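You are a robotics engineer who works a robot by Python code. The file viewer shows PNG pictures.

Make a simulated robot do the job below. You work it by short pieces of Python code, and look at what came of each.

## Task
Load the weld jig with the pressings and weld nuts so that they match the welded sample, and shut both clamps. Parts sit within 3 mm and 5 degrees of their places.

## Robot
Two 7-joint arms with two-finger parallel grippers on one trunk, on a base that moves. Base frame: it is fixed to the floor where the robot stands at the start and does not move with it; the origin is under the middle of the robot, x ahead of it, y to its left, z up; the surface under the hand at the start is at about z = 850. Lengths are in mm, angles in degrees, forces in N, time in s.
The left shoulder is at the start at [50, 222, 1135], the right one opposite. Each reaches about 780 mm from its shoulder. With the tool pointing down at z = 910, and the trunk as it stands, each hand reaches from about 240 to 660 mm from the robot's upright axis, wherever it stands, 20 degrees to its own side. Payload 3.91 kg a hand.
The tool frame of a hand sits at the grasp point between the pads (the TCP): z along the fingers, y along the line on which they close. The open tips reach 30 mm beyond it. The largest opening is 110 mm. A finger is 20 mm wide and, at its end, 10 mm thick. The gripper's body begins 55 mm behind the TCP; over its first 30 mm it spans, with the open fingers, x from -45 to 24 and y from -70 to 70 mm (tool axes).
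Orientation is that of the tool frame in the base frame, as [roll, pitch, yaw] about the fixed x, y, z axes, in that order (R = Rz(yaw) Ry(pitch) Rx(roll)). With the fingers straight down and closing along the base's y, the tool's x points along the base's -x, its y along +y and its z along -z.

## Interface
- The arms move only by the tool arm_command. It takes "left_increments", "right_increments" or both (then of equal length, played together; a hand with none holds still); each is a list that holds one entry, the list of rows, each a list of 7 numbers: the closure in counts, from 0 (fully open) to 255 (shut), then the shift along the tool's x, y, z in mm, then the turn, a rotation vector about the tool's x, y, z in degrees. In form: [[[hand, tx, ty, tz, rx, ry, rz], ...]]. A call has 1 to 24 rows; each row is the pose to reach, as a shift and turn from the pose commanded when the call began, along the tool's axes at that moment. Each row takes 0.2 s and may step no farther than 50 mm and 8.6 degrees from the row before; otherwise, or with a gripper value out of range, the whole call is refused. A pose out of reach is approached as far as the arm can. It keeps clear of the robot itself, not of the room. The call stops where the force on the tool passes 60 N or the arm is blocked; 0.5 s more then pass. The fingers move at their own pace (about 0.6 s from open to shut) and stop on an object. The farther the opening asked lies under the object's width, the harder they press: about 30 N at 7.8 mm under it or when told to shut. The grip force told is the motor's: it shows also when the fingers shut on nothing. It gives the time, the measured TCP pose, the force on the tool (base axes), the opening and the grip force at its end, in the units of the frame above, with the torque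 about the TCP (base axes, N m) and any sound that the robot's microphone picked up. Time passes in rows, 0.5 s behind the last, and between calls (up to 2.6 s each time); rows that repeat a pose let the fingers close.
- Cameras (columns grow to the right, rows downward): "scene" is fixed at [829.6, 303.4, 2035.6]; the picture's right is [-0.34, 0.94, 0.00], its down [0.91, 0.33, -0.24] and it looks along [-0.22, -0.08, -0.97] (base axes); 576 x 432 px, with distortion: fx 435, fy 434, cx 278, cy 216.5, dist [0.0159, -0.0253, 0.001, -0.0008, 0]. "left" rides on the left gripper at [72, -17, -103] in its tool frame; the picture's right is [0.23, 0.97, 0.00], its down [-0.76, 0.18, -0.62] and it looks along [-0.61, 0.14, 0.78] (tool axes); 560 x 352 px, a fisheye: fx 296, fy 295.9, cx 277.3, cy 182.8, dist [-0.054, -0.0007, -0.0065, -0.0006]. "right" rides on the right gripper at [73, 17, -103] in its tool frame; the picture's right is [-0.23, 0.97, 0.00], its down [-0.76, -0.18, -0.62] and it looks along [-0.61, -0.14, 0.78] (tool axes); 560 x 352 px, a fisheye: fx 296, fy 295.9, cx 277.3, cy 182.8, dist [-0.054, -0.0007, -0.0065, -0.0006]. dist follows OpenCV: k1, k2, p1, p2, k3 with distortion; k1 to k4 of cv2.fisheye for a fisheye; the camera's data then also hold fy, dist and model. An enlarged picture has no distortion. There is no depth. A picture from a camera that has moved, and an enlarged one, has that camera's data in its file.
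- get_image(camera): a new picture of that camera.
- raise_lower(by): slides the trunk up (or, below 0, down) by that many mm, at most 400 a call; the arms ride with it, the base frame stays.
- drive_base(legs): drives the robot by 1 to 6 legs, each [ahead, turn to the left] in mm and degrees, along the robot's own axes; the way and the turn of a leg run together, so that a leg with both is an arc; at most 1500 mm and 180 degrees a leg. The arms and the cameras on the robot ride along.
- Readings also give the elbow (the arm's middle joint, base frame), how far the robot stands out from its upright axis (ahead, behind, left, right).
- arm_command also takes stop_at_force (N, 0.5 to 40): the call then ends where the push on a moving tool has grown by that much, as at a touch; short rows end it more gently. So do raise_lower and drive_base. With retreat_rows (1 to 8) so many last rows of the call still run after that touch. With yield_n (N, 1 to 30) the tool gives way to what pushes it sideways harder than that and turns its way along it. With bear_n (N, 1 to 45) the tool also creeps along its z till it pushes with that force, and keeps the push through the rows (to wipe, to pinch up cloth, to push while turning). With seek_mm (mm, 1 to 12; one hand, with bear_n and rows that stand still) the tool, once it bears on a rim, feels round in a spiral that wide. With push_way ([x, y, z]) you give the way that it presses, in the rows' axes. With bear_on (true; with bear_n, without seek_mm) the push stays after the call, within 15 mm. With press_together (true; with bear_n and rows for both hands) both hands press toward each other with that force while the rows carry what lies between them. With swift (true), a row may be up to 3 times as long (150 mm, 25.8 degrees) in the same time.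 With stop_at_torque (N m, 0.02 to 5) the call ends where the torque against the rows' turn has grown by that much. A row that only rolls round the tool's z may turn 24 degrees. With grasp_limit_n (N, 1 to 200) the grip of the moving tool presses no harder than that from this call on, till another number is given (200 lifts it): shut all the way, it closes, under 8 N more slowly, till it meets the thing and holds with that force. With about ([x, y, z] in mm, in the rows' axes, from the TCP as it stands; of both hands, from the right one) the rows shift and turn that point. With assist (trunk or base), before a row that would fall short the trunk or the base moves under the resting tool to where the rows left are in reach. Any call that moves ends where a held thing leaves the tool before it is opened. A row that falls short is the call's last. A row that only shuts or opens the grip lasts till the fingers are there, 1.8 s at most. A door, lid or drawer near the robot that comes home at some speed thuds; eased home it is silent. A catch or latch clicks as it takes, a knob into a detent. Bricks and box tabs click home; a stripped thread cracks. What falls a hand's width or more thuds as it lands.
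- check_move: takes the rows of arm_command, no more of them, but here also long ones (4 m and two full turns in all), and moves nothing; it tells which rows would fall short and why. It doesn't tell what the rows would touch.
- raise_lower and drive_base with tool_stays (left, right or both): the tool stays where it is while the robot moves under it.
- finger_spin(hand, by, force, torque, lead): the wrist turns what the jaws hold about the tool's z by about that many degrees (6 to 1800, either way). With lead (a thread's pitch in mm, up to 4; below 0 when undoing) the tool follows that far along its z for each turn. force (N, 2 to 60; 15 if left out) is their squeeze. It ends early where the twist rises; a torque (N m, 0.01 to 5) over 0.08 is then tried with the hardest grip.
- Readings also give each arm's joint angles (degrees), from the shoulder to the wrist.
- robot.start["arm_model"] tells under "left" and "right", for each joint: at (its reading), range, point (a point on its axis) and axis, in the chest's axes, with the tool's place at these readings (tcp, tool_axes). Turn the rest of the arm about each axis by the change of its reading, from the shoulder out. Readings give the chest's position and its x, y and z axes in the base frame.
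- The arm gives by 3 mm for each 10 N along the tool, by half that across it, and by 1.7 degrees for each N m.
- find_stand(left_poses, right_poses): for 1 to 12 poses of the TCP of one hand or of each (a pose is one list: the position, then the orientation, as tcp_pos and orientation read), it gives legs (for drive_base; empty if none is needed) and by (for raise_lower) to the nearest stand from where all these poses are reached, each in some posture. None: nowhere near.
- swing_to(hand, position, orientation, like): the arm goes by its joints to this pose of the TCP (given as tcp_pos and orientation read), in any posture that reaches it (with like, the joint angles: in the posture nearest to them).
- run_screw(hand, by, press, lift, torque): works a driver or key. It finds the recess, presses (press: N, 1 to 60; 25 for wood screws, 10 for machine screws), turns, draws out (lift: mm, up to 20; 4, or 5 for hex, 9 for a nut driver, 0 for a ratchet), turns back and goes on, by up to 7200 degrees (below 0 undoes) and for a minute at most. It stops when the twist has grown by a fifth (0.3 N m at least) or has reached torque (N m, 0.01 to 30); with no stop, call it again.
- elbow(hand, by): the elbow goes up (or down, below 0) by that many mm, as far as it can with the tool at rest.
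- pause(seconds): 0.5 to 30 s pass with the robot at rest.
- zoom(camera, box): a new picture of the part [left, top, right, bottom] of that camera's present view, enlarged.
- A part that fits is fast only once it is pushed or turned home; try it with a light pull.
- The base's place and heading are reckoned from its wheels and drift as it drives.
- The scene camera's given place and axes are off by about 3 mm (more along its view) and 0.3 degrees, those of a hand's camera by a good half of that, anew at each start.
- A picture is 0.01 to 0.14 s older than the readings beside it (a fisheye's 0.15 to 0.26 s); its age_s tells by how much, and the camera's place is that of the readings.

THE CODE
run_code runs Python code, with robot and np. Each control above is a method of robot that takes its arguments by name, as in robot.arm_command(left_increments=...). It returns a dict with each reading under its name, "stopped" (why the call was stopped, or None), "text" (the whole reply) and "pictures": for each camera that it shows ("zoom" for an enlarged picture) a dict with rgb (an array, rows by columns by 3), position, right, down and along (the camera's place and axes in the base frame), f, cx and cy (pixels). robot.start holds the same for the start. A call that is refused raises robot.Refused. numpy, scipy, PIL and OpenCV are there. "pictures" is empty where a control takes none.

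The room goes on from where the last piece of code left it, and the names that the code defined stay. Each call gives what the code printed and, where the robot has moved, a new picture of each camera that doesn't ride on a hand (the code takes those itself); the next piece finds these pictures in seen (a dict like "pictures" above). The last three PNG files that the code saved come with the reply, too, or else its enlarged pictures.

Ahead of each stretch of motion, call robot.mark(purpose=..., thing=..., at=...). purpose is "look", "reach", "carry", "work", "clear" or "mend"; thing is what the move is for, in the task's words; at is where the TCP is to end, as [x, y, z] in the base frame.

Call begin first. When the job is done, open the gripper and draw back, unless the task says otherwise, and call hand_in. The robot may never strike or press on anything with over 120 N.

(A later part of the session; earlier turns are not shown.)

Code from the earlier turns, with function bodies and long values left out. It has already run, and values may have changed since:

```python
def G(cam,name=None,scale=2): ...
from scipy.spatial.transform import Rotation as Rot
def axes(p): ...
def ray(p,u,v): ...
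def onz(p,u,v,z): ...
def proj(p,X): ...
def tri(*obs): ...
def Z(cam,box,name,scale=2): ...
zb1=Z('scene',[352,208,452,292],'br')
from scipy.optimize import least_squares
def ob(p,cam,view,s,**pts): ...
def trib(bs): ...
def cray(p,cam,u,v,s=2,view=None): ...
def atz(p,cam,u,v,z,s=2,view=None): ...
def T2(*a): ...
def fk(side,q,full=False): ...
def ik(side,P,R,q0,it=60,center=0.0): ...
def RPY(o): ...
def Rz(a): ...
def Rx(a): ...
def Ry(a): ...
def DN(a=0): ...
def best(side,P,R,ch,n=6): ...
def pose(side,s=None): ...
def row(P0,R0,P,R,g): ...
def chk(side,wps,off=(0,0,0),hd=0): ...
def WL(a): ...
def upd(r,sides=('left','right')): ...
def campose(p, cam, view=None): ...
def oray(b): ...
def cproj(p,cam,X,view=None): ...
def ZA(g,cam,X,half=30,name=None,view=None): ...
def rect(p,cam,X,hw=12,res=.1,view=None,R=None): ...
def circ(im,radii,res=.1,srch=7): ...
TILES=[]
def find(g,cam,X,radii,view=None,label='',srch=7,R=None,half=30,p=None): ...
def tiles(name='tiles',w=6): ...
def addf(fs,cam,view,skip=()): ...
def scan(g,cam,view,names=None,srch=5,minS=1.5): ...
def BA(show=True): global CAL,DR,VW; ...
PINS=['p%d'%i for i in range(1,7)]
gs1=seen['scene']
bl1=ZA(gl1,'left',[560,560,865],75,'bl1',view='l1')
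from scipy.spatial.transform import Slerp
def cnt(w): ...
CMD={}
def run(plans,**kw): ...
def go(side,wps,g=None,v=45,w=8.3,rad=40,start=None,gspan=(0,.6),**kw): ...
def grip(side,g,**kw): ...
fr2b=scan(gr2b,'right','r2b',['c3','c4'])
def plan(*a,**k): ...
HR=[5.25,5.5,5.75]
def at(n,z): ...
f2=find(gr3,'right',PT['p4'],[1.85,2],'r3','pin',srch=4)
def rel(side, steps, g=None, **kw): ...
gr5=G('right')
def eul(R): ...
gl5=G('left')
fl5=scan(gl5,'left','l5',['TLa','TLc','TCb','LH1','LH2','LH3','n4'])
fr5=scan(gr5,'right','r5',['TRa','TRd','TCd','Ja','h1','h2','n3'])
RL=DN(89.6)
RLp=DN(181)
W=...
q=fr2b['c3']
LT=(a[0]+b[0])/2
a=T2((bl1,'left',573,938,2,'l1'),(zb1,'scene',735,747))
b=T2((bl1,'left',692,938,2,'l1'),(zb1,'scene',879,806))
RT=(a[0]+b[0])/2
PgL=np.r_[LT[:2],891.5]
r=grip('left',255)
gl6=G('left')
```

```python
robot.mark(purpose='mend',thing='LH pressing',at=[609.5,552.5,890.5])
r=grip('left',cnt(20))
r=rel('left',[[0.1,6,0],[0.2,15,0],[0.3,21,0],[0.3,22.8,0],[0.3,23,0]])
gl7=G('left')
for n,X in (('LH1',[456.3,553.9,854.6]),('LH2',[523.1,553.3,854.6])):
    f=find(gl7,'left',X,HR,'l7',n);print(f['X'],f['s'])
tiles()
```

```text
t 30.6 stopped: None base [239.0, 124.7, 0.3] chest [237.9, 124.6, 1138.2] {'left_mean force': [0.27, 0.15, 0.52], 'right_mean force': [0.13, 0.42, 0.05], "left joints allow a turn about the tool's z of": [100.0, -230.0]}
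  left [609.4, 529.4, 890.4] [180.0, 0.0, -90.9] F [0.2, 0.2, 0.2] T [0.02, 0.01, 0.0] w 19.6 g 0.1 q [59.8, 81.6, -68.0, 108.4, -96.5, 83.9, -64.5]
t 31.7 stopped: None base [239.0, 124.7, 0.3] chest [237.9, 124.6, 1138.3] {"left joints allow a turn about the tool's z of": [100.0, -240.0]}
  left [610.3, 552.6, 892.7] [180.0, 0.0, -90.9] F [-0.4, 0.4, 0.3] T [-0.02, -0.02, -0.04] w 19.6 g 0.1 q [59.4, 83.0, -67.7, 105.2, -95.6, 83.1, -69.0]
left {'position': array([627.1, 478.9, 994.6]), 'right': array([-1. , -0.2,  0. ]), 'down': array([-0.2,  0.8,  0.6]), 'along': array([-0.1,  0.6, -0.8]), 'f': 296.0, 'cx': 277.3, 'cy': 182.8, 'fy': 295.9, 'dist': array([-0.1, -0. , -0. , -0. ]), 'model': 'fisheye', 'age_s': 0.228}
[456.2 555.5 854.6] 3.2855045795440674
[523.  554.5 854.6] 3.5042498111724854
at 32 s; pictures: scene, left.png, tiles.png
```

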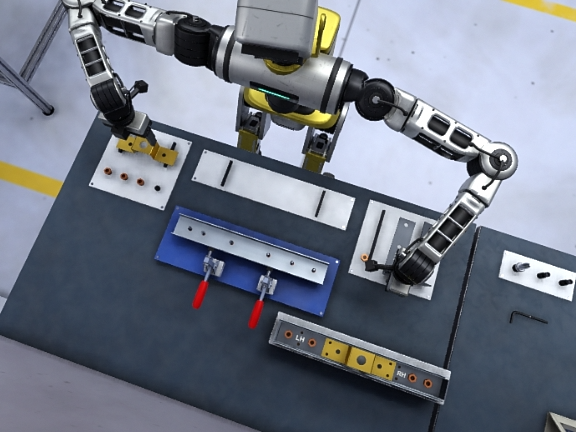

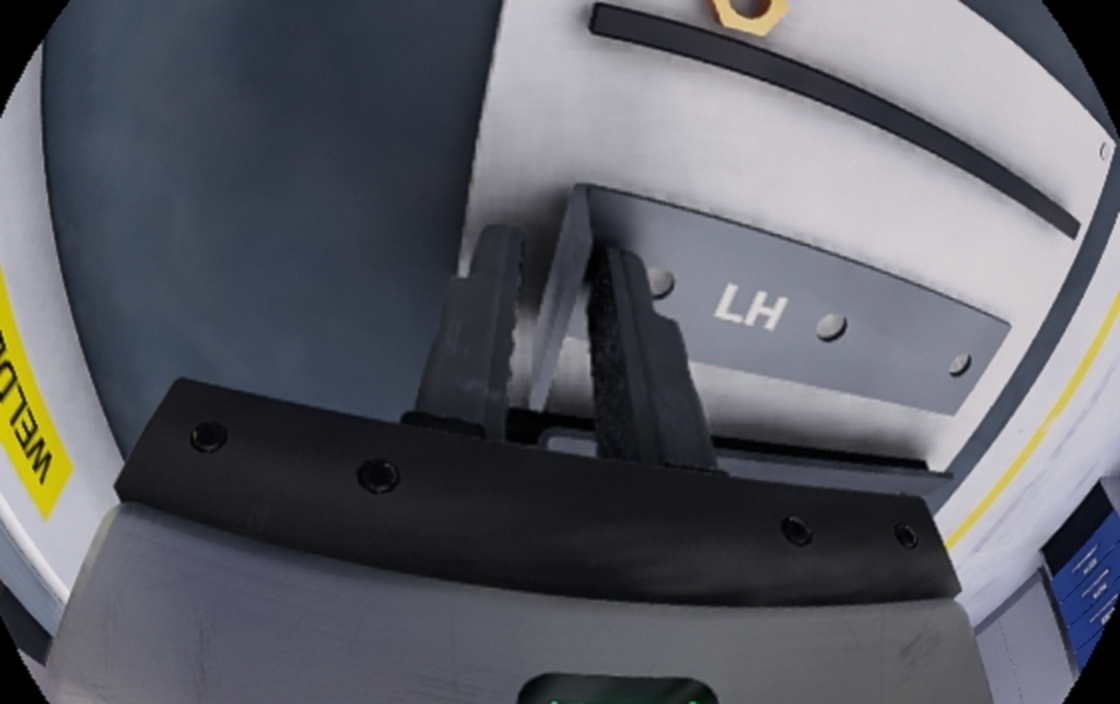

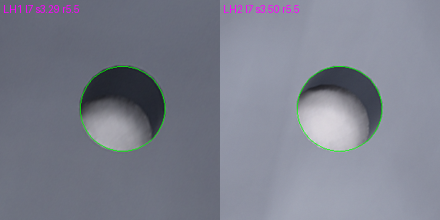

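```python
r=grip('left',255)
gl8=G('left','l8');P,R=pose('left');HL={}
for n,X in (('LH1',[456.3,554.9,854.6]),('LH2',[523.1,554.3,854.6])):
    f=find(gl8,'left',X,HR,'l8',n);HL[n]=R.T@(f['X']-P);print(f['X'],f['s'],HL[n])
if abs(HL['LH2'][0])<4 and f['s']>2:
    robot.mark(purpose='carry',thing='LH pressing',at=[670,377.2,930])
    r=go('left',[(P+[0,0,70],R),([655,425,1000],DN(160)),([670.5,377.2,965],RLp)],rad=[30,50])
    gl9=G('left')
tiles()
```

```text
t 32.3 stopped: None base [239.0, 124.7, 0.3] chest [237.9, 124.6, 1138.3] {'left_mean force': [0.22, -0.3, 0.2], 'right_mean force': [0.09, 0.18, 0.28], "left joints allow a turn about the tool's z of": [100.0, -240.0]}
  left [610.2, 552.6, 892.6] [180.0, 0.0, -90.9] F [0.6, -0.1, -0.2] T [0.03, -0.01, -0.02] w 2.8 g 30.3 q [59.4, 83.0, -67.7, 105.2, -95.6, 83.1, -69.0]
left {'position': array([627.1, 478.9, 994.6]), 'right': array([-1. , -0.2,  0. ]), 'down': array([-0.2,  0.8,  0.6]), 'along': array([-0.1,  0.6, -0.8]), 'f': 296.0, 'cx': 277.3, 'cy': 182.8, 'fy': 295.9, 'dist': array([-0.1, -0. , -0. , -0. ]), 'model': 'fisheye', 'age_s': 0.226}
[456.4 554.5 854.6] 3.3020224571228027 [  0.5 153.9  38. ]
[523.1 553.5 854.6] 3.4274544715881348 [ 0.4 87.1 38. ]
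rows 16
t 35.9 stopped: None base [239.0, 124.7, 0.3] chest [236.9, 124.3, 1140.4] {"left joints allow a turn about the tool's z of": [220.0, -120.0]}
  left [670.7, 377.4, 964.3] [-179.8, -0.1, 1.2] F [0.3, 0.3, -2.7] T [0.16, 0.01, -0.02] w 2.8 g 29.6 q [71.6, 53.4, -63.7, 105.8, -97.7, 103.9, 50.0]
left {'position': array([ 743.4,  395.6, 1067. ]), 'right': array([ 0.2, -1. , -0. ]), 'down': array([-0.8, -0.2,  0.6]), 'along': array([-0.6, -0.1, -0.8]), 'f': 296.0, 'cx': 277.3, 'cy': 182.8, 'fy': 295.9, 'dist': array([-0.1, -0. , -0. , -0. ]), 'model': 'fisheye', 'age_s': 0.213}
at 36 s; pictures: scene, l8.png, left.png, tiles.png
```

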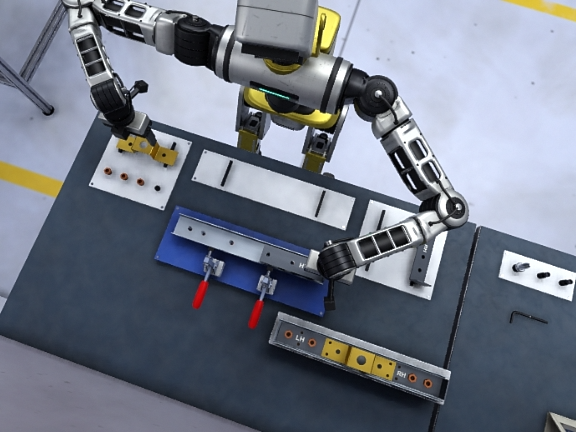

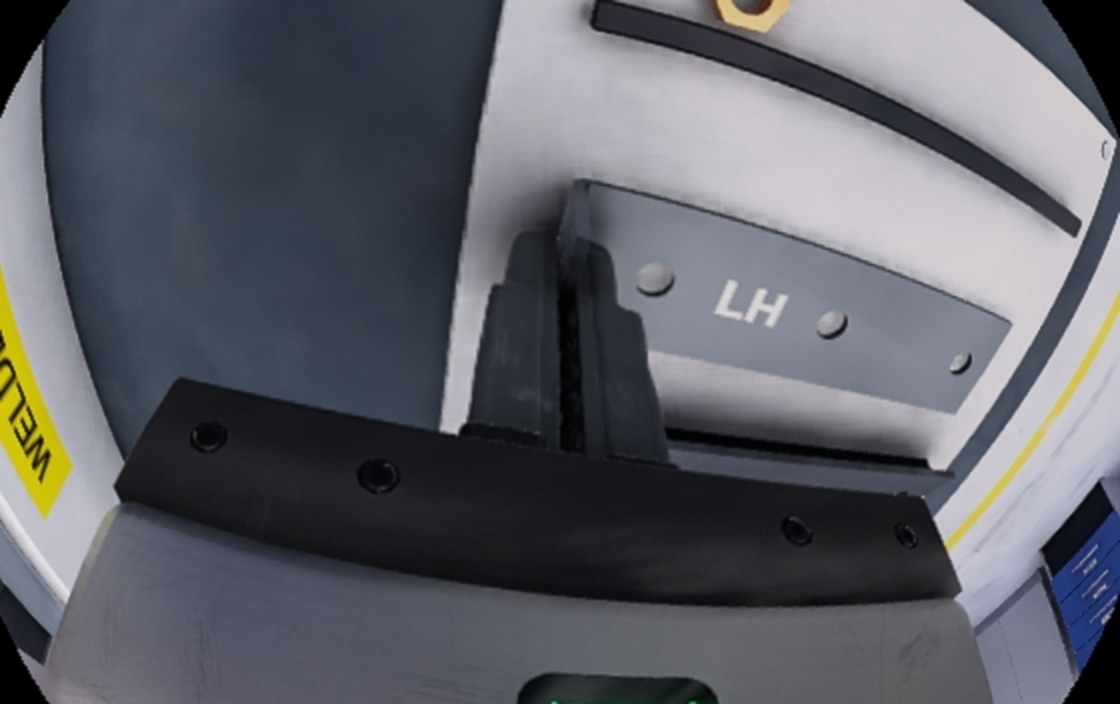

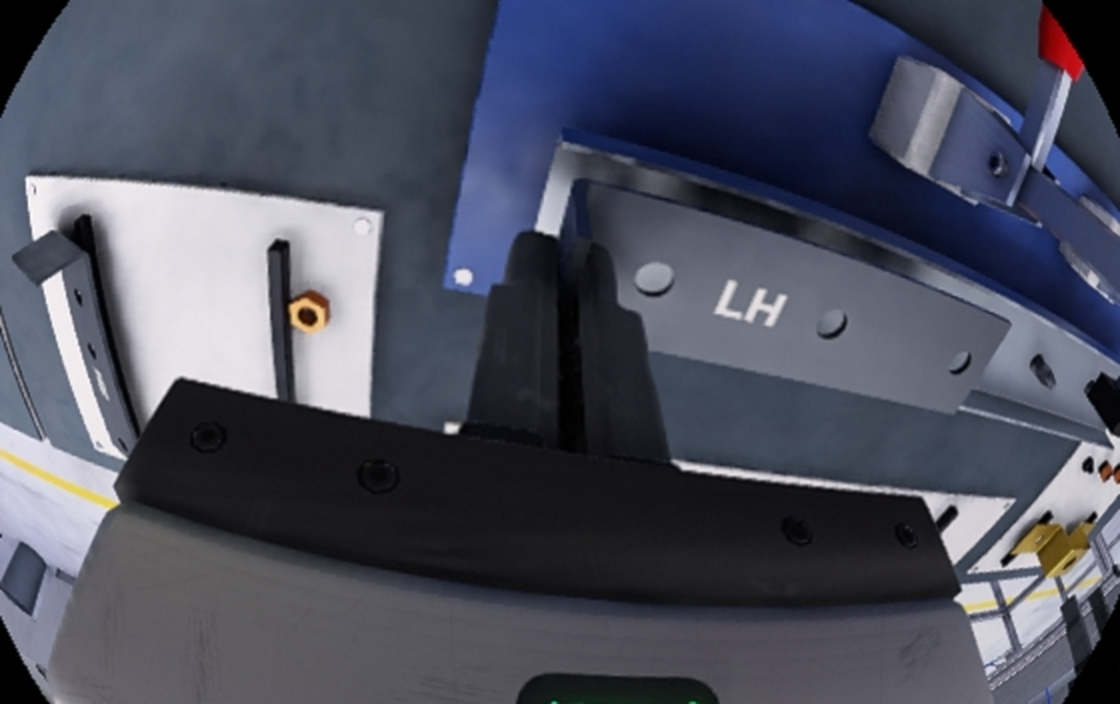

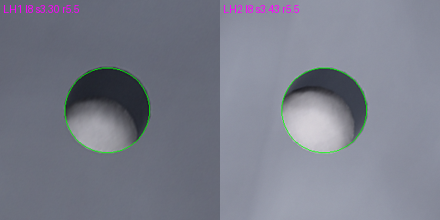

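```python
fl9=scan(gl9,'left','l9',['Jb','TLd','TLc','TCd','p3','n4'])
addf(fl9,'left','l9');BA(['l9']+PINS)
zt=926.6
for n in ['p4','p5','p6']:
    a=find(gs1,'scene',at(n,zt),HR,'s',n);b=find(gl9,'left',at(n,zt),HR,'l9',n)
    print(n,a['off'],round(a['s'],1),b['off'],round(b['s'],1),T2((a['p'],'scene',*a['uv'],1),(b['p'],'left',*b['uv'],1,'l9')))
tiles()
kl9=Z('left',[420,0,560,150],'kl9')
```

```text
l9 Jb [-1.9  2. ] 5.34 3.6 | l9 TLd [-1.6  2.1] 2.66 4.0 | l9 TLc [-1.1  2.4] 3.26 4.0 | l9 TCd [-2.9  0.2] 3.04 4.0 | l9 p3 [-2.5  0.2] 1.74 2 | l9 n4 [-1.9  2.2] 5.05 5.25 | 
rms 0.16 [('TLa', 's', 0.8), ('TCc', 'r0', 1.1), ('n4', 'r0', 0.8)] drift [0.99, -0.51, 0.03]
scene [0.48, -0.67, -2.4, 0.08, 0.24, 0.14]
left [-0.96, -0.4, 0.05, 0.05, 0.06, -0.02]
right [-0.16, 0.38, 1.04, -0.04, -0.02, 0.03]
l9 [0.94, -0.54, 0.14, 0.01, 0.03, -0.07]
p1 [676.1   0.7 910.3]; p2 [675.5  38.9 910.4]; p3 [674.  119.  910.4]; p4 [672.3 223.2 910.4]; p5 [671.  289.4 910.3]; p6 [670.1 349.5 910.4]; 
p4 [2.9 0.6 0. ] 3.9 [2.9 0.1 0. ] 3.7 (array([675.3, 223.8, 927. ]), [0.1, 0.1])
p5 [2.7 0.6 0. ] 4.8 [ 2.6 -0.2  0. ] 3.5 (array([673.9, 289.9, 927.5]), [0.1, 0.1])
p6 [5.2 4.7 0. ] 0.9 [ 2.2 -0.   0. ] 3.9 (array([677.1, 353.3, 936.9]), [0.6, 0.6])
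at 36 s; pictures: tiles.png, kl9.png
```

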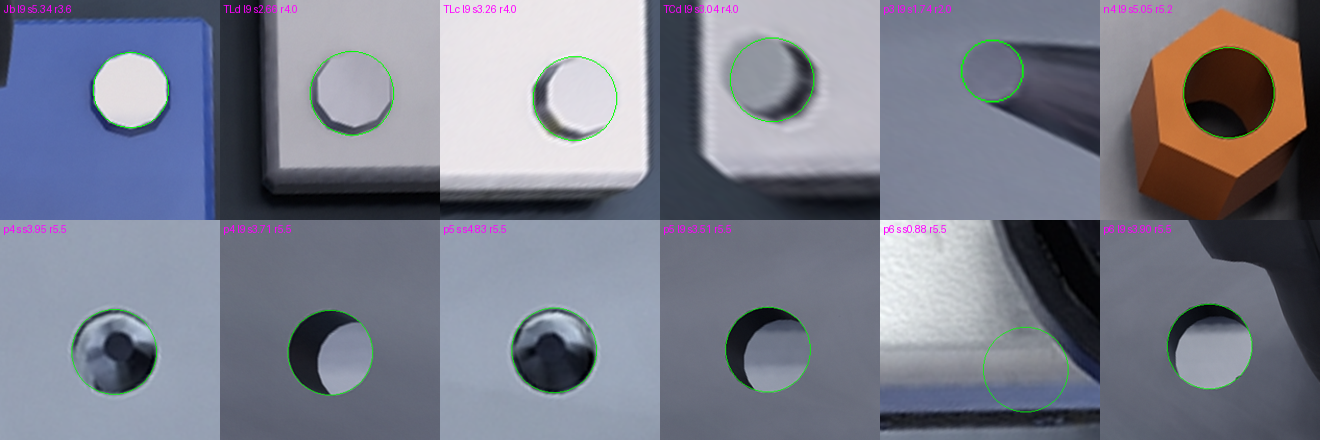

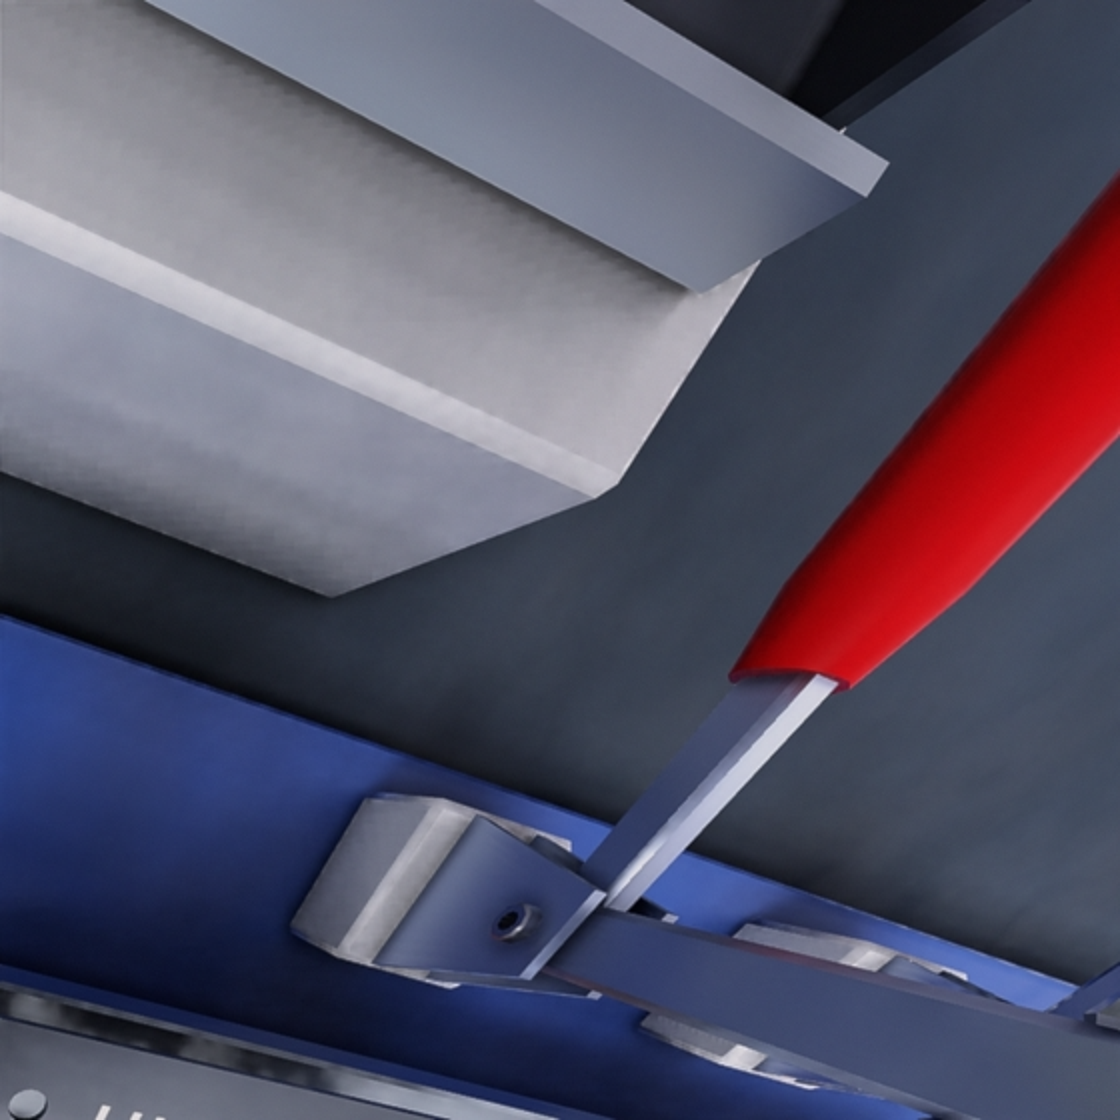

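```python
r=rel('left',[[-2.2,-.3,-z,0,0,-.27] for z in (4,9,14,19,23,27,30,32,34,36,37.5)],stop_at_force=8)
gl10=G('left')
```

```text
t 38.3 stopped: None base [239.0, 124.7, 0.3] chest [236.6, 124.1, 1140.5] {"left joints allow a turn about the tool's z of": [220.0, -120.0]}
  left [669.0, 376.9, 930.0] [179.9, 0.0, 1.2] F [-0.7, -0.1, 4.9] T [0.06, 0.15, -0.03] w 2.8 g 29.9 q [67.5, 54.1, -65.3, 106.3, -100.8, 99.3, 49.4]
left {'position': array([ 741.2,  395.5, 1032.8]), 'right': array([ 0.2, -1. ,  0. ]), 'down': array([-0.8, -0.2,  0.6]), 'along': array([-0.6, -0.2, -0.8]), 'f': 296.0, 'cx': 277.3, 'cy': 182.8, 'fy': 295.9, 'dist': array([-0.1, -0. , -0. , -0. ]), 'model': 'fisheye', 'age_s': 0.238}
at 38 s; pictures: scene, left.png
```

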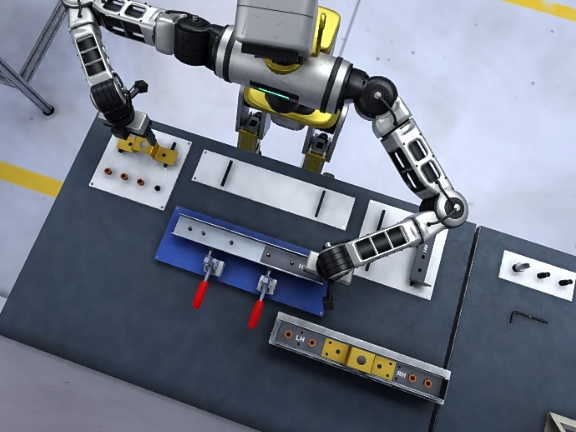

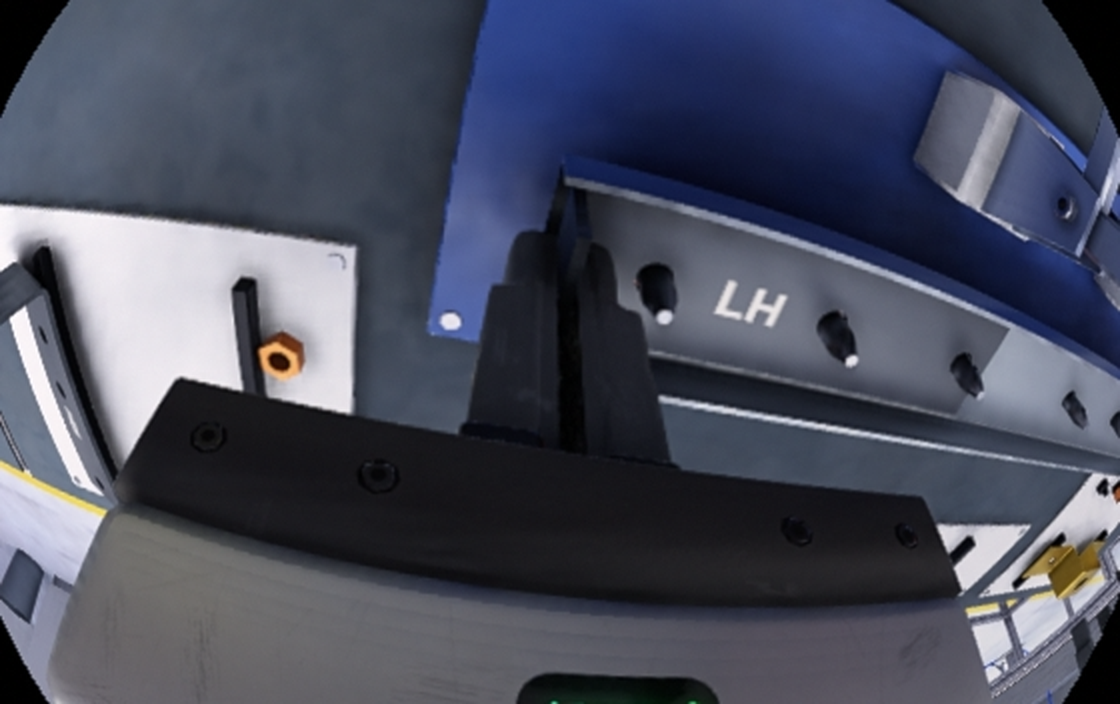

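```python
fl10=scan(gl10,'left','l10',['Jb','p4','p5','p6','n4']);addf(fl10,'left','l10');BA(['l10']+PINS);TILES.clear()
a=T2((bl1,'left',573,938,2,'l1'),(zb1,'scene',735,747));b=T2((bl1,'left',692,938,2,'l1'),(zb1,'scene',879,806));RT=(a[0]+b[0])/2;print(RT)
robot.mark(purpose='clear',thing='LH pressing',at=[669,377,985])
r=grip('left',cnt(14))
P,R=CMD['left']
PgR=RT+[0,-5,7.5]
robot.mark(purpose='reach',thing='RH pressing',at=PgR.tolist())
r=go('left',[(P+[0,0,70],R),(PgR+[5,-25,90],DN(100)),(PgR+[0,0,50],DN(91))],g=cnt(22),gspan=(.3,.7),rad=[25,30],start=(P,R))
gl11=G('left')
```

```text
l10 Jb [-1.1 -0.1] 5.18 3.6 | l10 p4 [-0.8 -1.3] 2.67 1.85 | l10 p5 [-0.8 -1.2] 5.63 2 | l10 p6 [-1.  -0.5] 5.02 2 | l10 n4 [-1.4  0.2] 5.02 5.25 | 
rms 0.16 [('TLa', 's', 0.8), ('TCc', 'r0', 1.1), ('n4', 'r0', 0.8)] drift [1.06, -0.5, 0.03]
scene [0.6, -0.79, -2.22, 0.08, 0.24, 0.14]
left [-0.95, -0.51, 0.06, 0.04, 0.06, -0.01]
right [-0.14, 0.44, 0.92, -0.04, -0.03, 0.03]
l10 [-0.03, -0.55, 0.37, 0.02, -0.01, 0.03]
p1 [676.1   0.8 910.5]; p2 [675.4  38.9 910.6]; p3 [673.9 119.  910.6]; p4 [672.2 223.2 910.6]; p5 [671.  289.3 910.6]; p6 [670.  349.4 910.6]; 
[603.  632.4 893.2]
t 39.8 stopped: None base [239.0, 124.7, 0.3] chest [236.8, 124.2, 1140.4] {'left_mean force': [0.05, -0.1, -0.72], 'right_mean force': [-0.09, -0.28, 0.0], "left joints allow a turn about the tool's z of": [220.0, -120.0]}
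  left [668.9, 377.0, 930.4] [180.0, 0.0, 1.2] F [-0.2, 0.5, 0.3] T [0.01, 0.02, 0.02] w 13.7 g 0.0 q [67.5, 54.1, -65.3, 106.3, -100.8, 99.5, 49.5]
rows 17
t 43.4 stopped: None base [239.0, 124.7, 0.3] chest [237.4, 124.4, 1138.9] {"left joints allow a turn about the tool's z of": [90.0, -250.0]}
  left [602.4, 626.8, 948.9] [179.9, 0.1, -88.6] F [-0.6, 0.3, -0.1] T [-0.02, -0.01, 0.02] w 21.0 g 0.0 q [66.0, 88.3, -65.5, 95.8, -90.7, 90.8, -81.4]
left {'position': array([ 622.7,  555.6, 1051.4]), 'right': array([-1. , -0.2,  0. ]), 'down': array([-0.2,  0.8,  0.6]), 'along': array([-0.2,  0.6, -0.8]), 'f': 296.0, 'cx': 277.3, 'cy': 182.8, 'fy': 295.9, 'dist': array([-0.1, -0. , -0. , -0. ]), 'model': 'fisheye', 'age_s': 0.22}
at 43 s; pictures: scene, left.png
```

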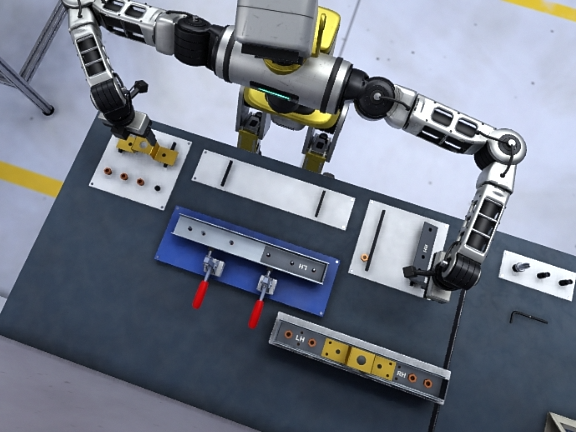

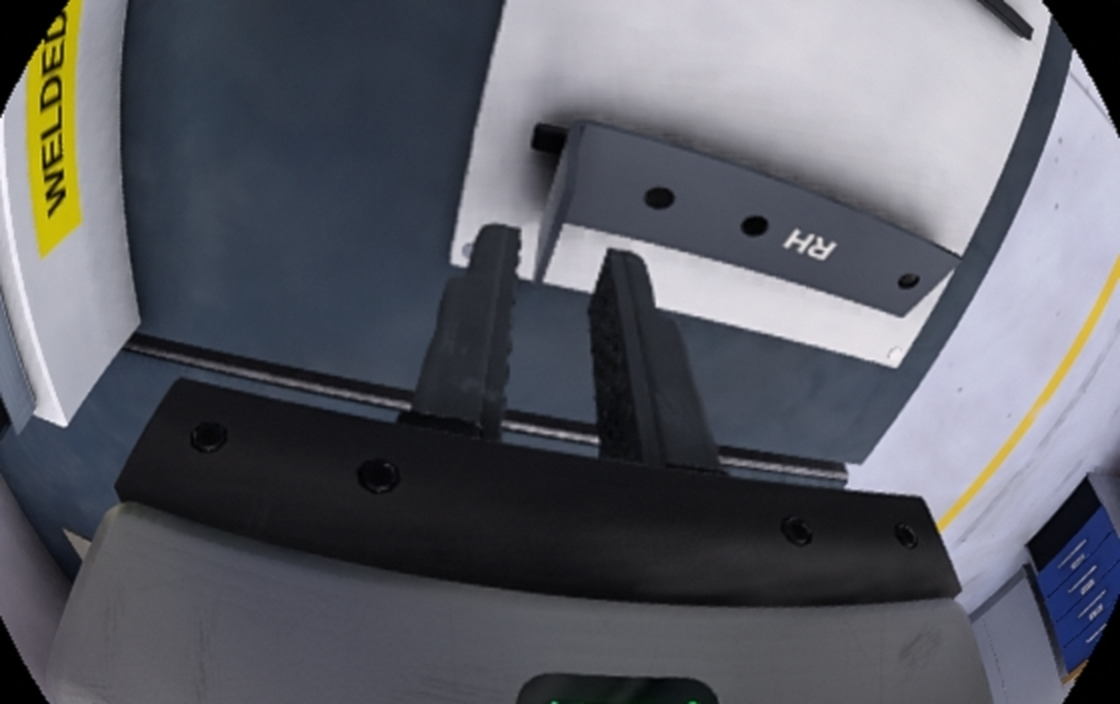

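```python
RB=Rz(1)@Rx(-20.3)
XR={}
for n,X in (('RH1',[450.3,616.8,864]),('RH2',[530.3,618.2,864]),('RH3',[568.3,618.9,864])):
    a=find(gs1,'scene',X,HR,'s',n,R=RB,p=zb1);b=find(gl11,'left',X,HR,'l11',n,R=RB)
    t=T2((a['p'],'scene',*a['uv'],1),(b['p'],'left',*b['uv'],1,'l11'));XR[n]=t[0];print(n,a['X'],b['X'],t)
P,R=pose('left')
r=go('left',[(PgR,DN(91))])
gl12=G('left','l12');ok=True
for n in XR:
    b=find(gl12,'left',XR[n],HR,'l12',n,R=RB);print(n,b['off'],b['s']);ok&=(n=='RH3') or (b['s']>2 and np.linalg.norm(b['off'])<3.5)
if ok:
    r=grip('left',255);gl13=G('left');P,R=pose('left');HRH={}
    for n in XR:
        b=find(gl13,'left',XR[n],HR,'l13',n,R=RB);HRH[n]=R.T@(b['X']-P);print(n,b['off'],b['s'],HRH[n])
    RBt=R.T@RB
tiles()
```

```text
RH1 [449.9 617.7 863.7] [451.4 619.5 863. ] (array([448.8, 619.5, 860.1]), [0.9, 0.9])
RH2 [529.9 619.1 863.7] [531.2 620.3 863.2] (array([528.9, 621.1, 858.8]), [0.7, 0.7])
RH3 [567.9 619.7 863.7] [569.1 620.6 863.4] (array([568. , 620.7, 861.6]), [0.8, 0.8])
rows 4
t 44.5 stopped: None base [239.0, 124.7, 0.3] chest [237.4, 124.4, 1138.9] {"left joints allow a turn about the tool's z of": [90.0, -250.0]}
  left [603.5, 627.2, 902.3] [-180.0, -0.3, -89.2] F [-0.3, 0.7, -0.5] T [-0.02, 0.0, -0.01] w 21.0 g 0.1 q [61.0, 87.5, -68.9, 94.5, -91.5, 82.3, -82.3]
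left {'position': array([ 623.2,  555.6, 1005.2]), 'right': array([-1. , -0.2,  0. ]), 'down': array([-0.2,  0.8,  0.6]), 'along': array([-0.2,  0.6, -0.8]), 'f': 296.0, 'cx': 277.3, 'cy': 182.8, 'fy': 295.9, 'dist': array([-0.1, -0. , -0. , -0. ]), 'model': 'fisheye', 'age_s': 0.233}
RH1 [ 0.8 -1.9  0.7] 2.8483126163482666
RH2 [ 0.7 -1.5  0.6] 3.3169524669647217
RH3 [ 1.3 -1.9  0.7] 3.5630836486816406
t 45.0 stopped: None base [239.0, 124.7, 0.3] chest [237.4, 124.3, 1138.9] {'left_mean force': [-0.27, -0.06, 0.4], 'right_mean force': [0.24, -0.01, -0.1], "left joints allow a turn about the tool's z of": [90.0, -250.0]}
  left [603.2, 627.2, 902.3] [-180.0, -0.2, -89.2] F [1.0, 1.0, 0.4] T [0.04, 0.04, 0.09] w 2.5 g 29.4 q [61.0, 87.5, -68.9, 94.6, -91.6, 82.3, -82.2]
left {'position': array([ 623. ,  555.6, 1005.1]), 'right': array([-1. , -0.2,  0. ]), 'down': array([-0.2,  0.8,  0.6]), 'along': array([-0.2,  0.6, -0.8]), 'f': 296.0, 'cx': 277.3, 'cy': 182.8, 'fy': 295.9, 'dist': array([-0.1, -0. , -0. , -0. ]), 'model': 'fisheye', 'age_s': 0.214}
RH1 [-1.7 -0.5  0.2] 2.742382526397705 [  5.9 156.2  42. ]
RH2 [-0.5 -0.2  0.1] 3.2289178371429443 [ 5.  74.9 43.5]
RH3 [ 0.9 -0.5  0.2] 3.542232036590576 [ 6.3 34.4 40.5]
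at 45 s; pictures: scene, l12.png, left.png, tiles.png
```

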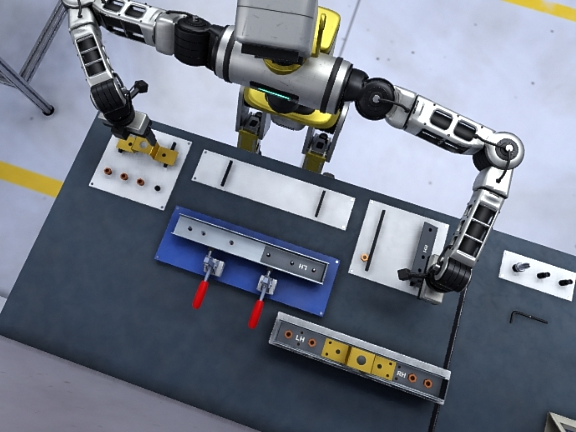

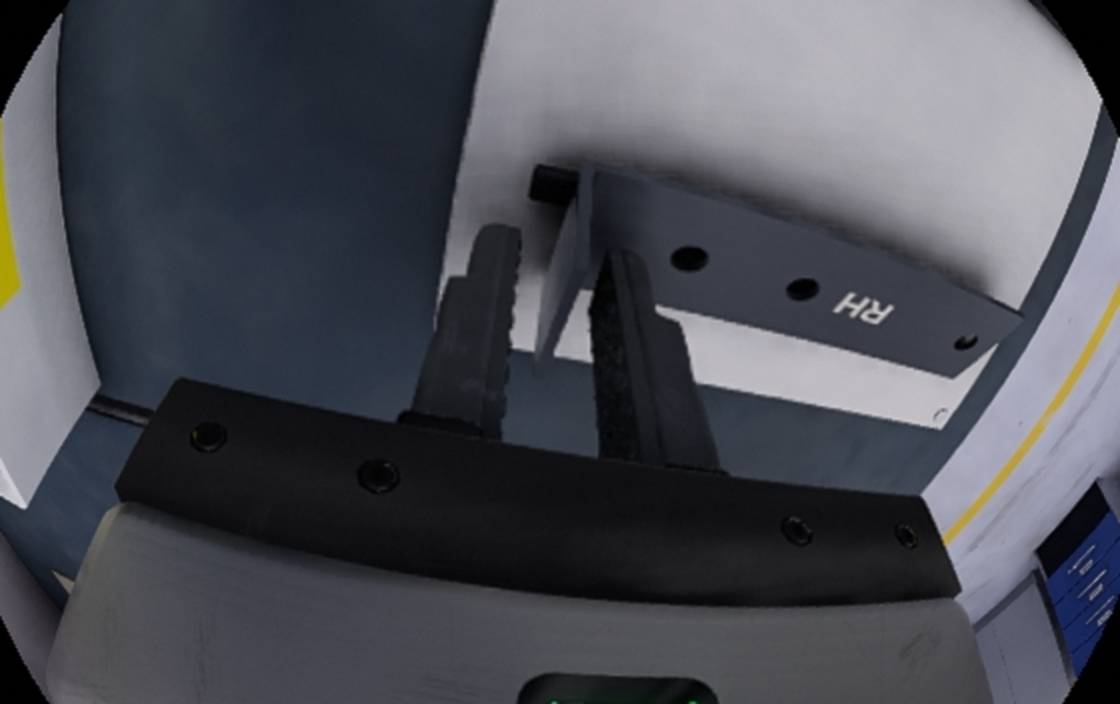

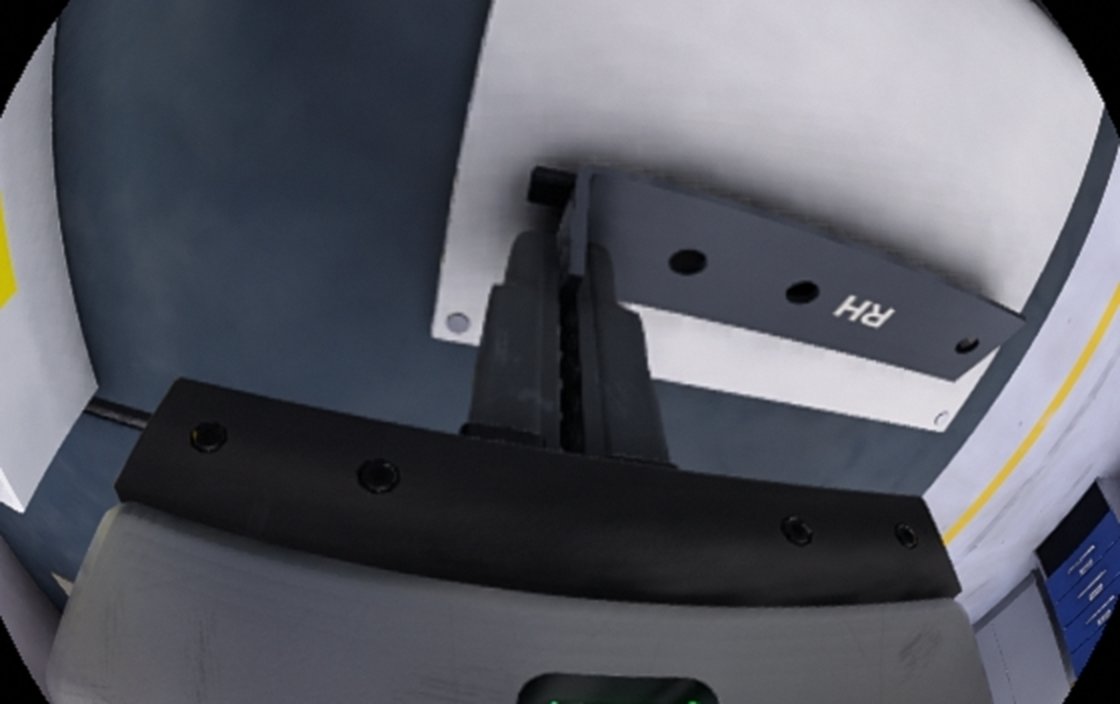

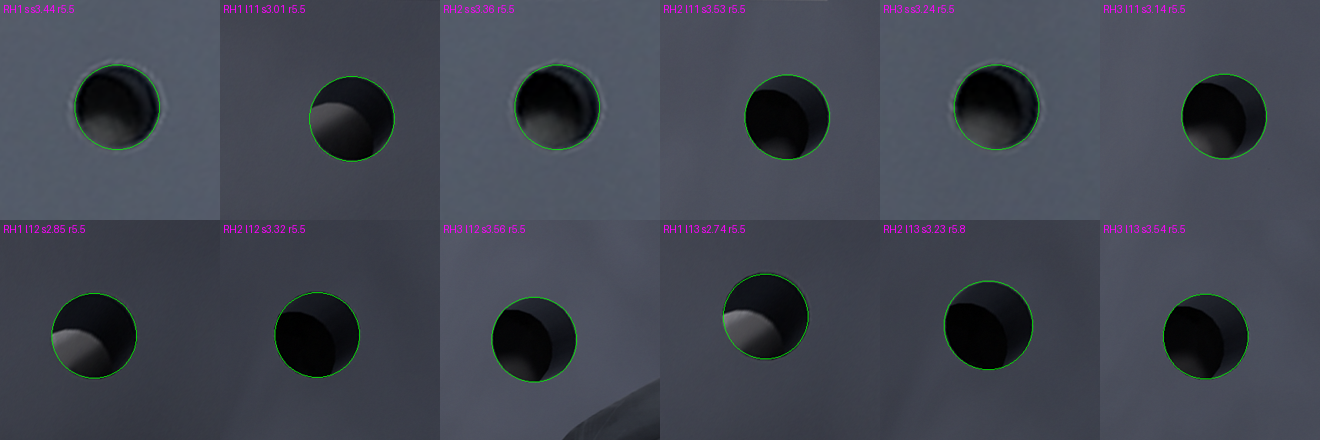

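```python
def line_fit(g,cam,view,guess,sp,Rpl):
    rs=[]
    for X in guess:
        b=find(g,cam,X,HR,view,'',R=Rpl);o,d=cray(b['p'],cam,*b['uv'],1,view);rs.append((o,d/np.linalg.norm(d)))
    u0=np.array(guess[-1])-guess[0]
    def res(x):
        u=x[3:]/np.linalg.norm(x[3:]);return np.concatenate([np.cross(x[:3]+u*s-o,d) for (o,d),s in zip(rs,sp)]+[[np.linalg.norm(x[3:])-1]])
    x=least_squares(res,np.r_[guess[0],u0/np.linalg.norm(u0)]).x;return x[:3],x[3:],rs
P,R=pose('left')
X,u,rs=line_fit(gl13,'left','l13',[XR['RH3'],XR['RH2'],XR['RH1']],[0,38,118],RB);print(X,R.T@(X-P),(R.T@u).round(3).tolist())
u=R[:,1];X=least_squares(lambda x:np.concatenate([np.cross(x+u*s-o,d) for (o,d),s in zip(rs,[0,38,118])]),X);print(X.x,X.fun);H3=R.T@(X.x-P);print(H3)
TILES.clear()
RRp=Rz(-89)@RBt.T
PpR=at('p1',893.6)-RRp@H3;print(PpR,eul(RRp))
W=[(P+[0,0,75],R),([625,330,1000],Slerp([0,1],Rot.from_matrix([R,RRp]))(.5).as_matrix()),(PpR+[-8,25,70],RRp),(PpR+[0,0,34],RRp)]
print(chk('left',W+[(PpR,RRp)]))
```

```text
[569.8 619.2 864.1] [ 7.4 33.5 38.2] [0.002, 1.0, -0.0]
[569.9 619.  864.3] [ 0.1  0.  -0.   0.  -0.  -0.  -0.1 -0.   0.1]
[ 7.6 33.4 38.1]
[670.6 -32.8 931.9] [179.92611289939063, 20.099871043319315, -179.21296975329483]
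every row is in reach
at 45 s; pictures: scene, 249_zoom.png, 250_zoom.png, 251_zoom.png
```

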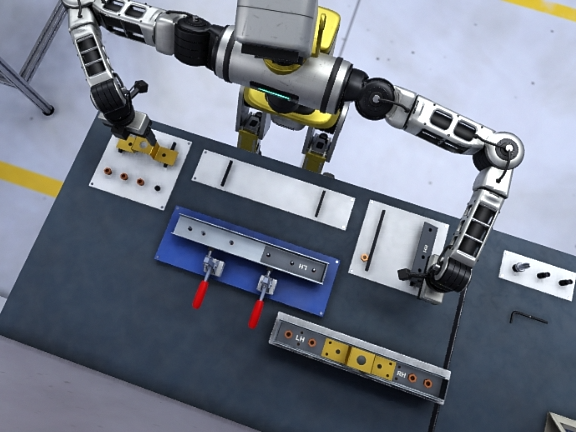

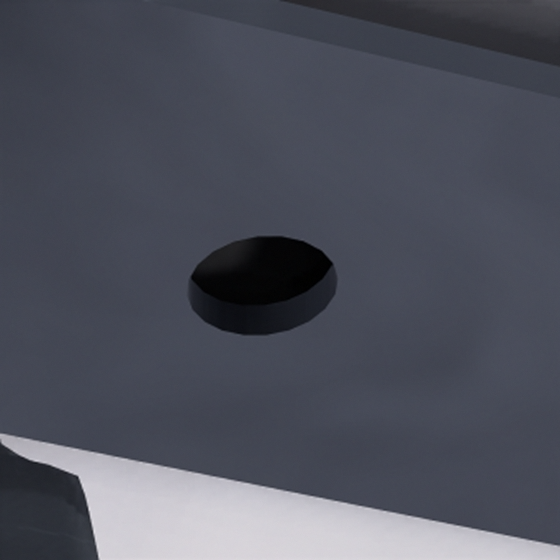

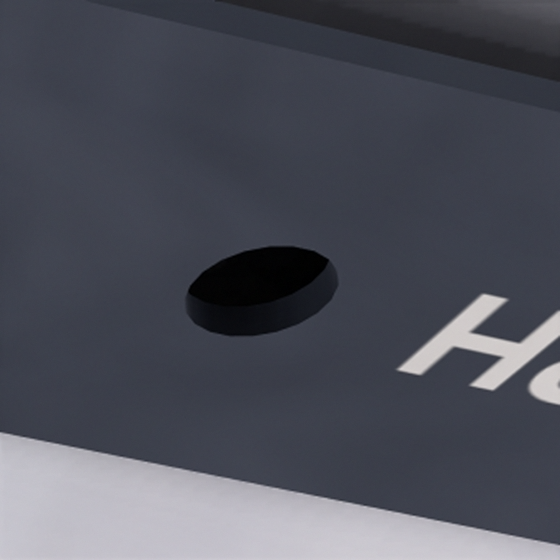

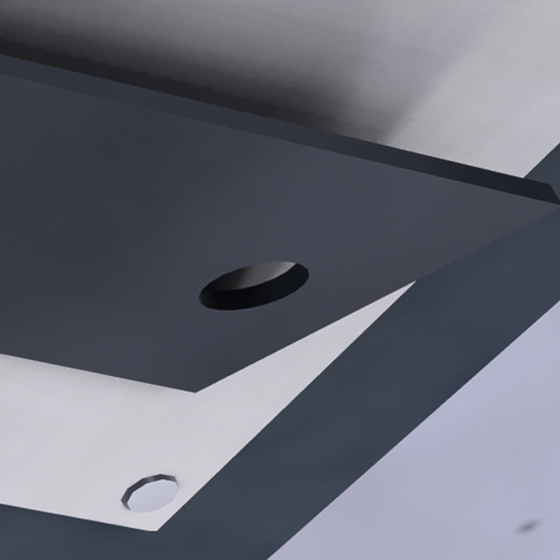

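```python
robot.mark(purpose='carry',thing='RH pressing',at=PpR.tolist())
r=go('left',W,rad=[35,100,30],v=48)
gl14=G('left')
fl14=scan(gl14,'left','l14',['Ja','Jd','TRc','TRd','p4','p5','p6'])
P,R=pose('left');zt=(P+R@H3)[2];print(zt)
HO={}
for n in ['p1','p2','p3']:
    a=find(gs1,'scene',at(n,zt),HR,'s',n);b=find(gl14,'left',at(n,zt),HR,'l14',n);HO[n]=(a,b)
    print(n,a['off'],round(a['s'],1),b['off'],round(b['s'],1),T2((a['p'],'scene',*a['uv'],1),(b['p'],'left',*b['uv'],1,'l14')))
tiles()
```

```text
rows 20
t 49.4 stopped: None base [239.0, 124.7, 0.3] chest [238.3, 122.7, 1142.1] {"left joints allow a turn about the tool's z of": [80.0, -270.0]}
  left [672.1, -32.3, 964.1] [-180.0, 20.0, -178.9] F [-0.1, 0.1, -2.0] T [-0.12, 0.0, 0.0] w 2.8 g 30.5 q [90.7, -14.5, -90.6, 72.3, -109.1, 88.8, -91.9]
left {'position': array([ 569.1,  -51.7, 1035.9]), 'right': array([-0.2,  1. , -0.1]), 'down': array([0.5, 0.2, 0.8]), 'along': array([ 0.8,  0.2, -0.5]), 'f': 296.0, 'cx': 277.3, 'cy': 182.8, 'fy': 295.9, 'dist': array([-0.1, -0. , -0. , -0. ]), 'model': 'fisheye', 'age_s': 0.232}
l14 Jd [-1.1 -0.1] 2.37 4.0 | l14 p4 [ 0.5 -0.8] 2.41 2 | l14 p5 [ 0.7 -0.8] 2.38 2 | 
925.7525413399836
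p1 [0.9 2.6 0. ] 2.9 [1.2 1.8 0. ] 3.2 (array([677.1,   2.9, 925.6]), [0.4, 0.4])
p2 [0.9 2.2 0. ] 2.8 [1.  1.5 0. ] 2.8 (array([676.5,  40.9, 925.4]), [0.3, 0.3])
p3 [0.8 2.2 0. ] 2.3 [0.8 1.1 0. ] 2.7 (array([674.9, 121. , 925.3]), [0.3, 0.3])
at 49 s; pictures: scene, left.png, tiles.png
```

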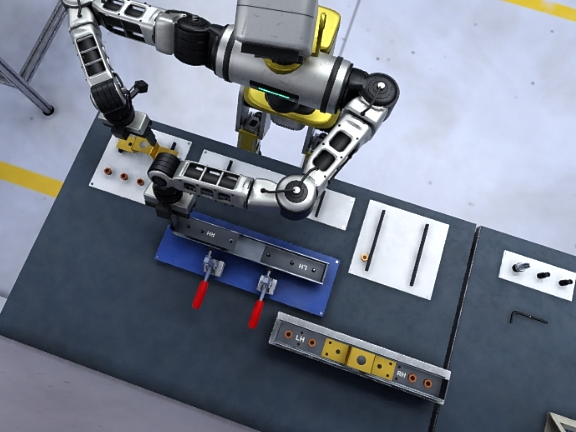

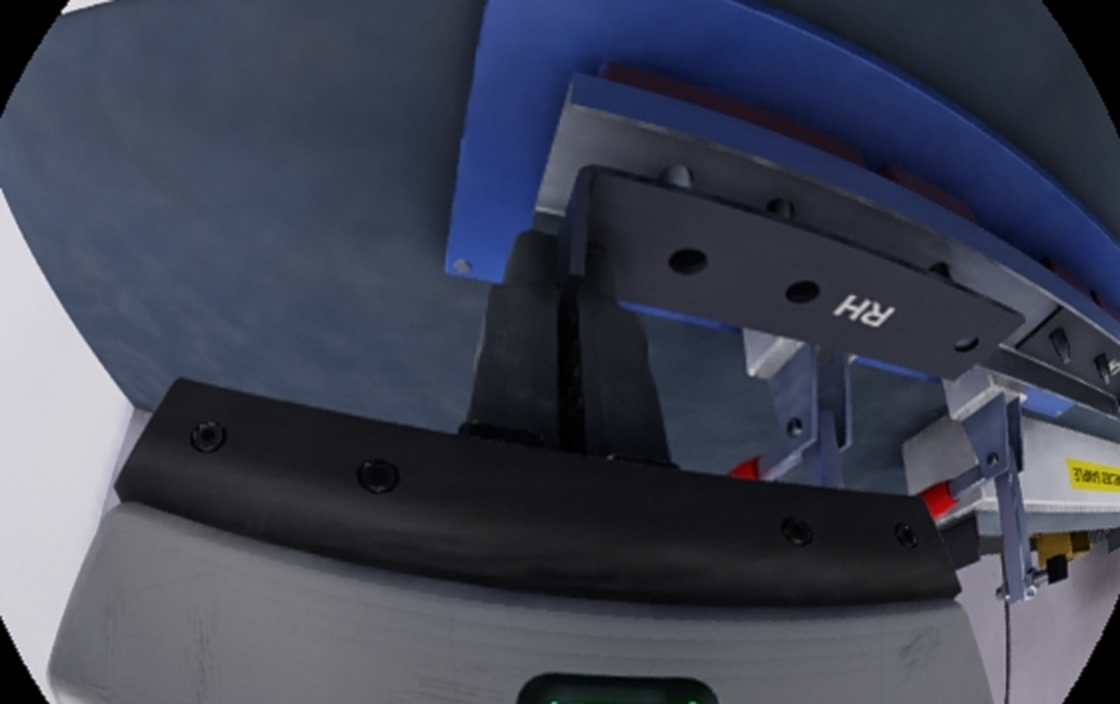

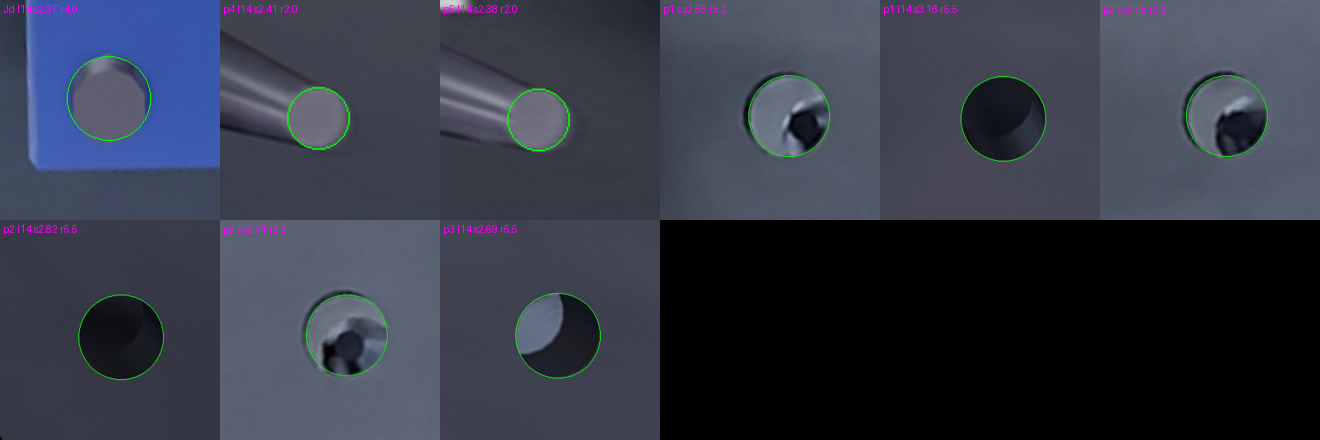

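```python
r=rel('left',[[-.7,-1.9,-z] for z in (4,9,14,19,23,27,30,32,34,35.5)],stop_at_force=8)
gl15=G('left');P,R=pose('left');print(P+R@H3)
```

```text
t 52.3 stopped: stopped in row 10 (left hand): the force on the tool changed by as much as was asked; the commanded pose now lies on the row's line, as far along as the tool got base [239.0, 124.7, 0.3] chest [238.1, 122.8, 1142.1] {"left joints allow a turn about the tool's z of": [80.0, -260.0], 'stopped in row 10 (left hand)': "the force on the tool changed by as much as was asked; the commanded pose now lies on the row's line, as far along as the tool got"}
  left [670.9, -35.3, 931.5] [179.6, 20.3, -179.0] F [0.0, 0.9, 0.0] T [-0.12, -0.03, 0.01] w 2.8 g 30.1 q [87.8, -15.4, -93.9, 71.4, -111.3, 86.0, -90.8]
left {'position': array([ 567.7,  -53.6, 1003. ]), 'right': array([-0.2,  1. , -0.1]), 'down': array([0.5, 0.2, 0.8]), 'along': array([ 0.8,  0.2, -0.5]), 'f': 296.0, 'cx': 277.3, 'cy': 182.8, 'fy': 295.9, 'dist': array([-0.1, -0. , -0. , -0. ]), 'model': 'fisheye', 'age_s': 0.222}
[676.3  -1.5 893.4]
at 52 s; pictures: scene, left.png
```

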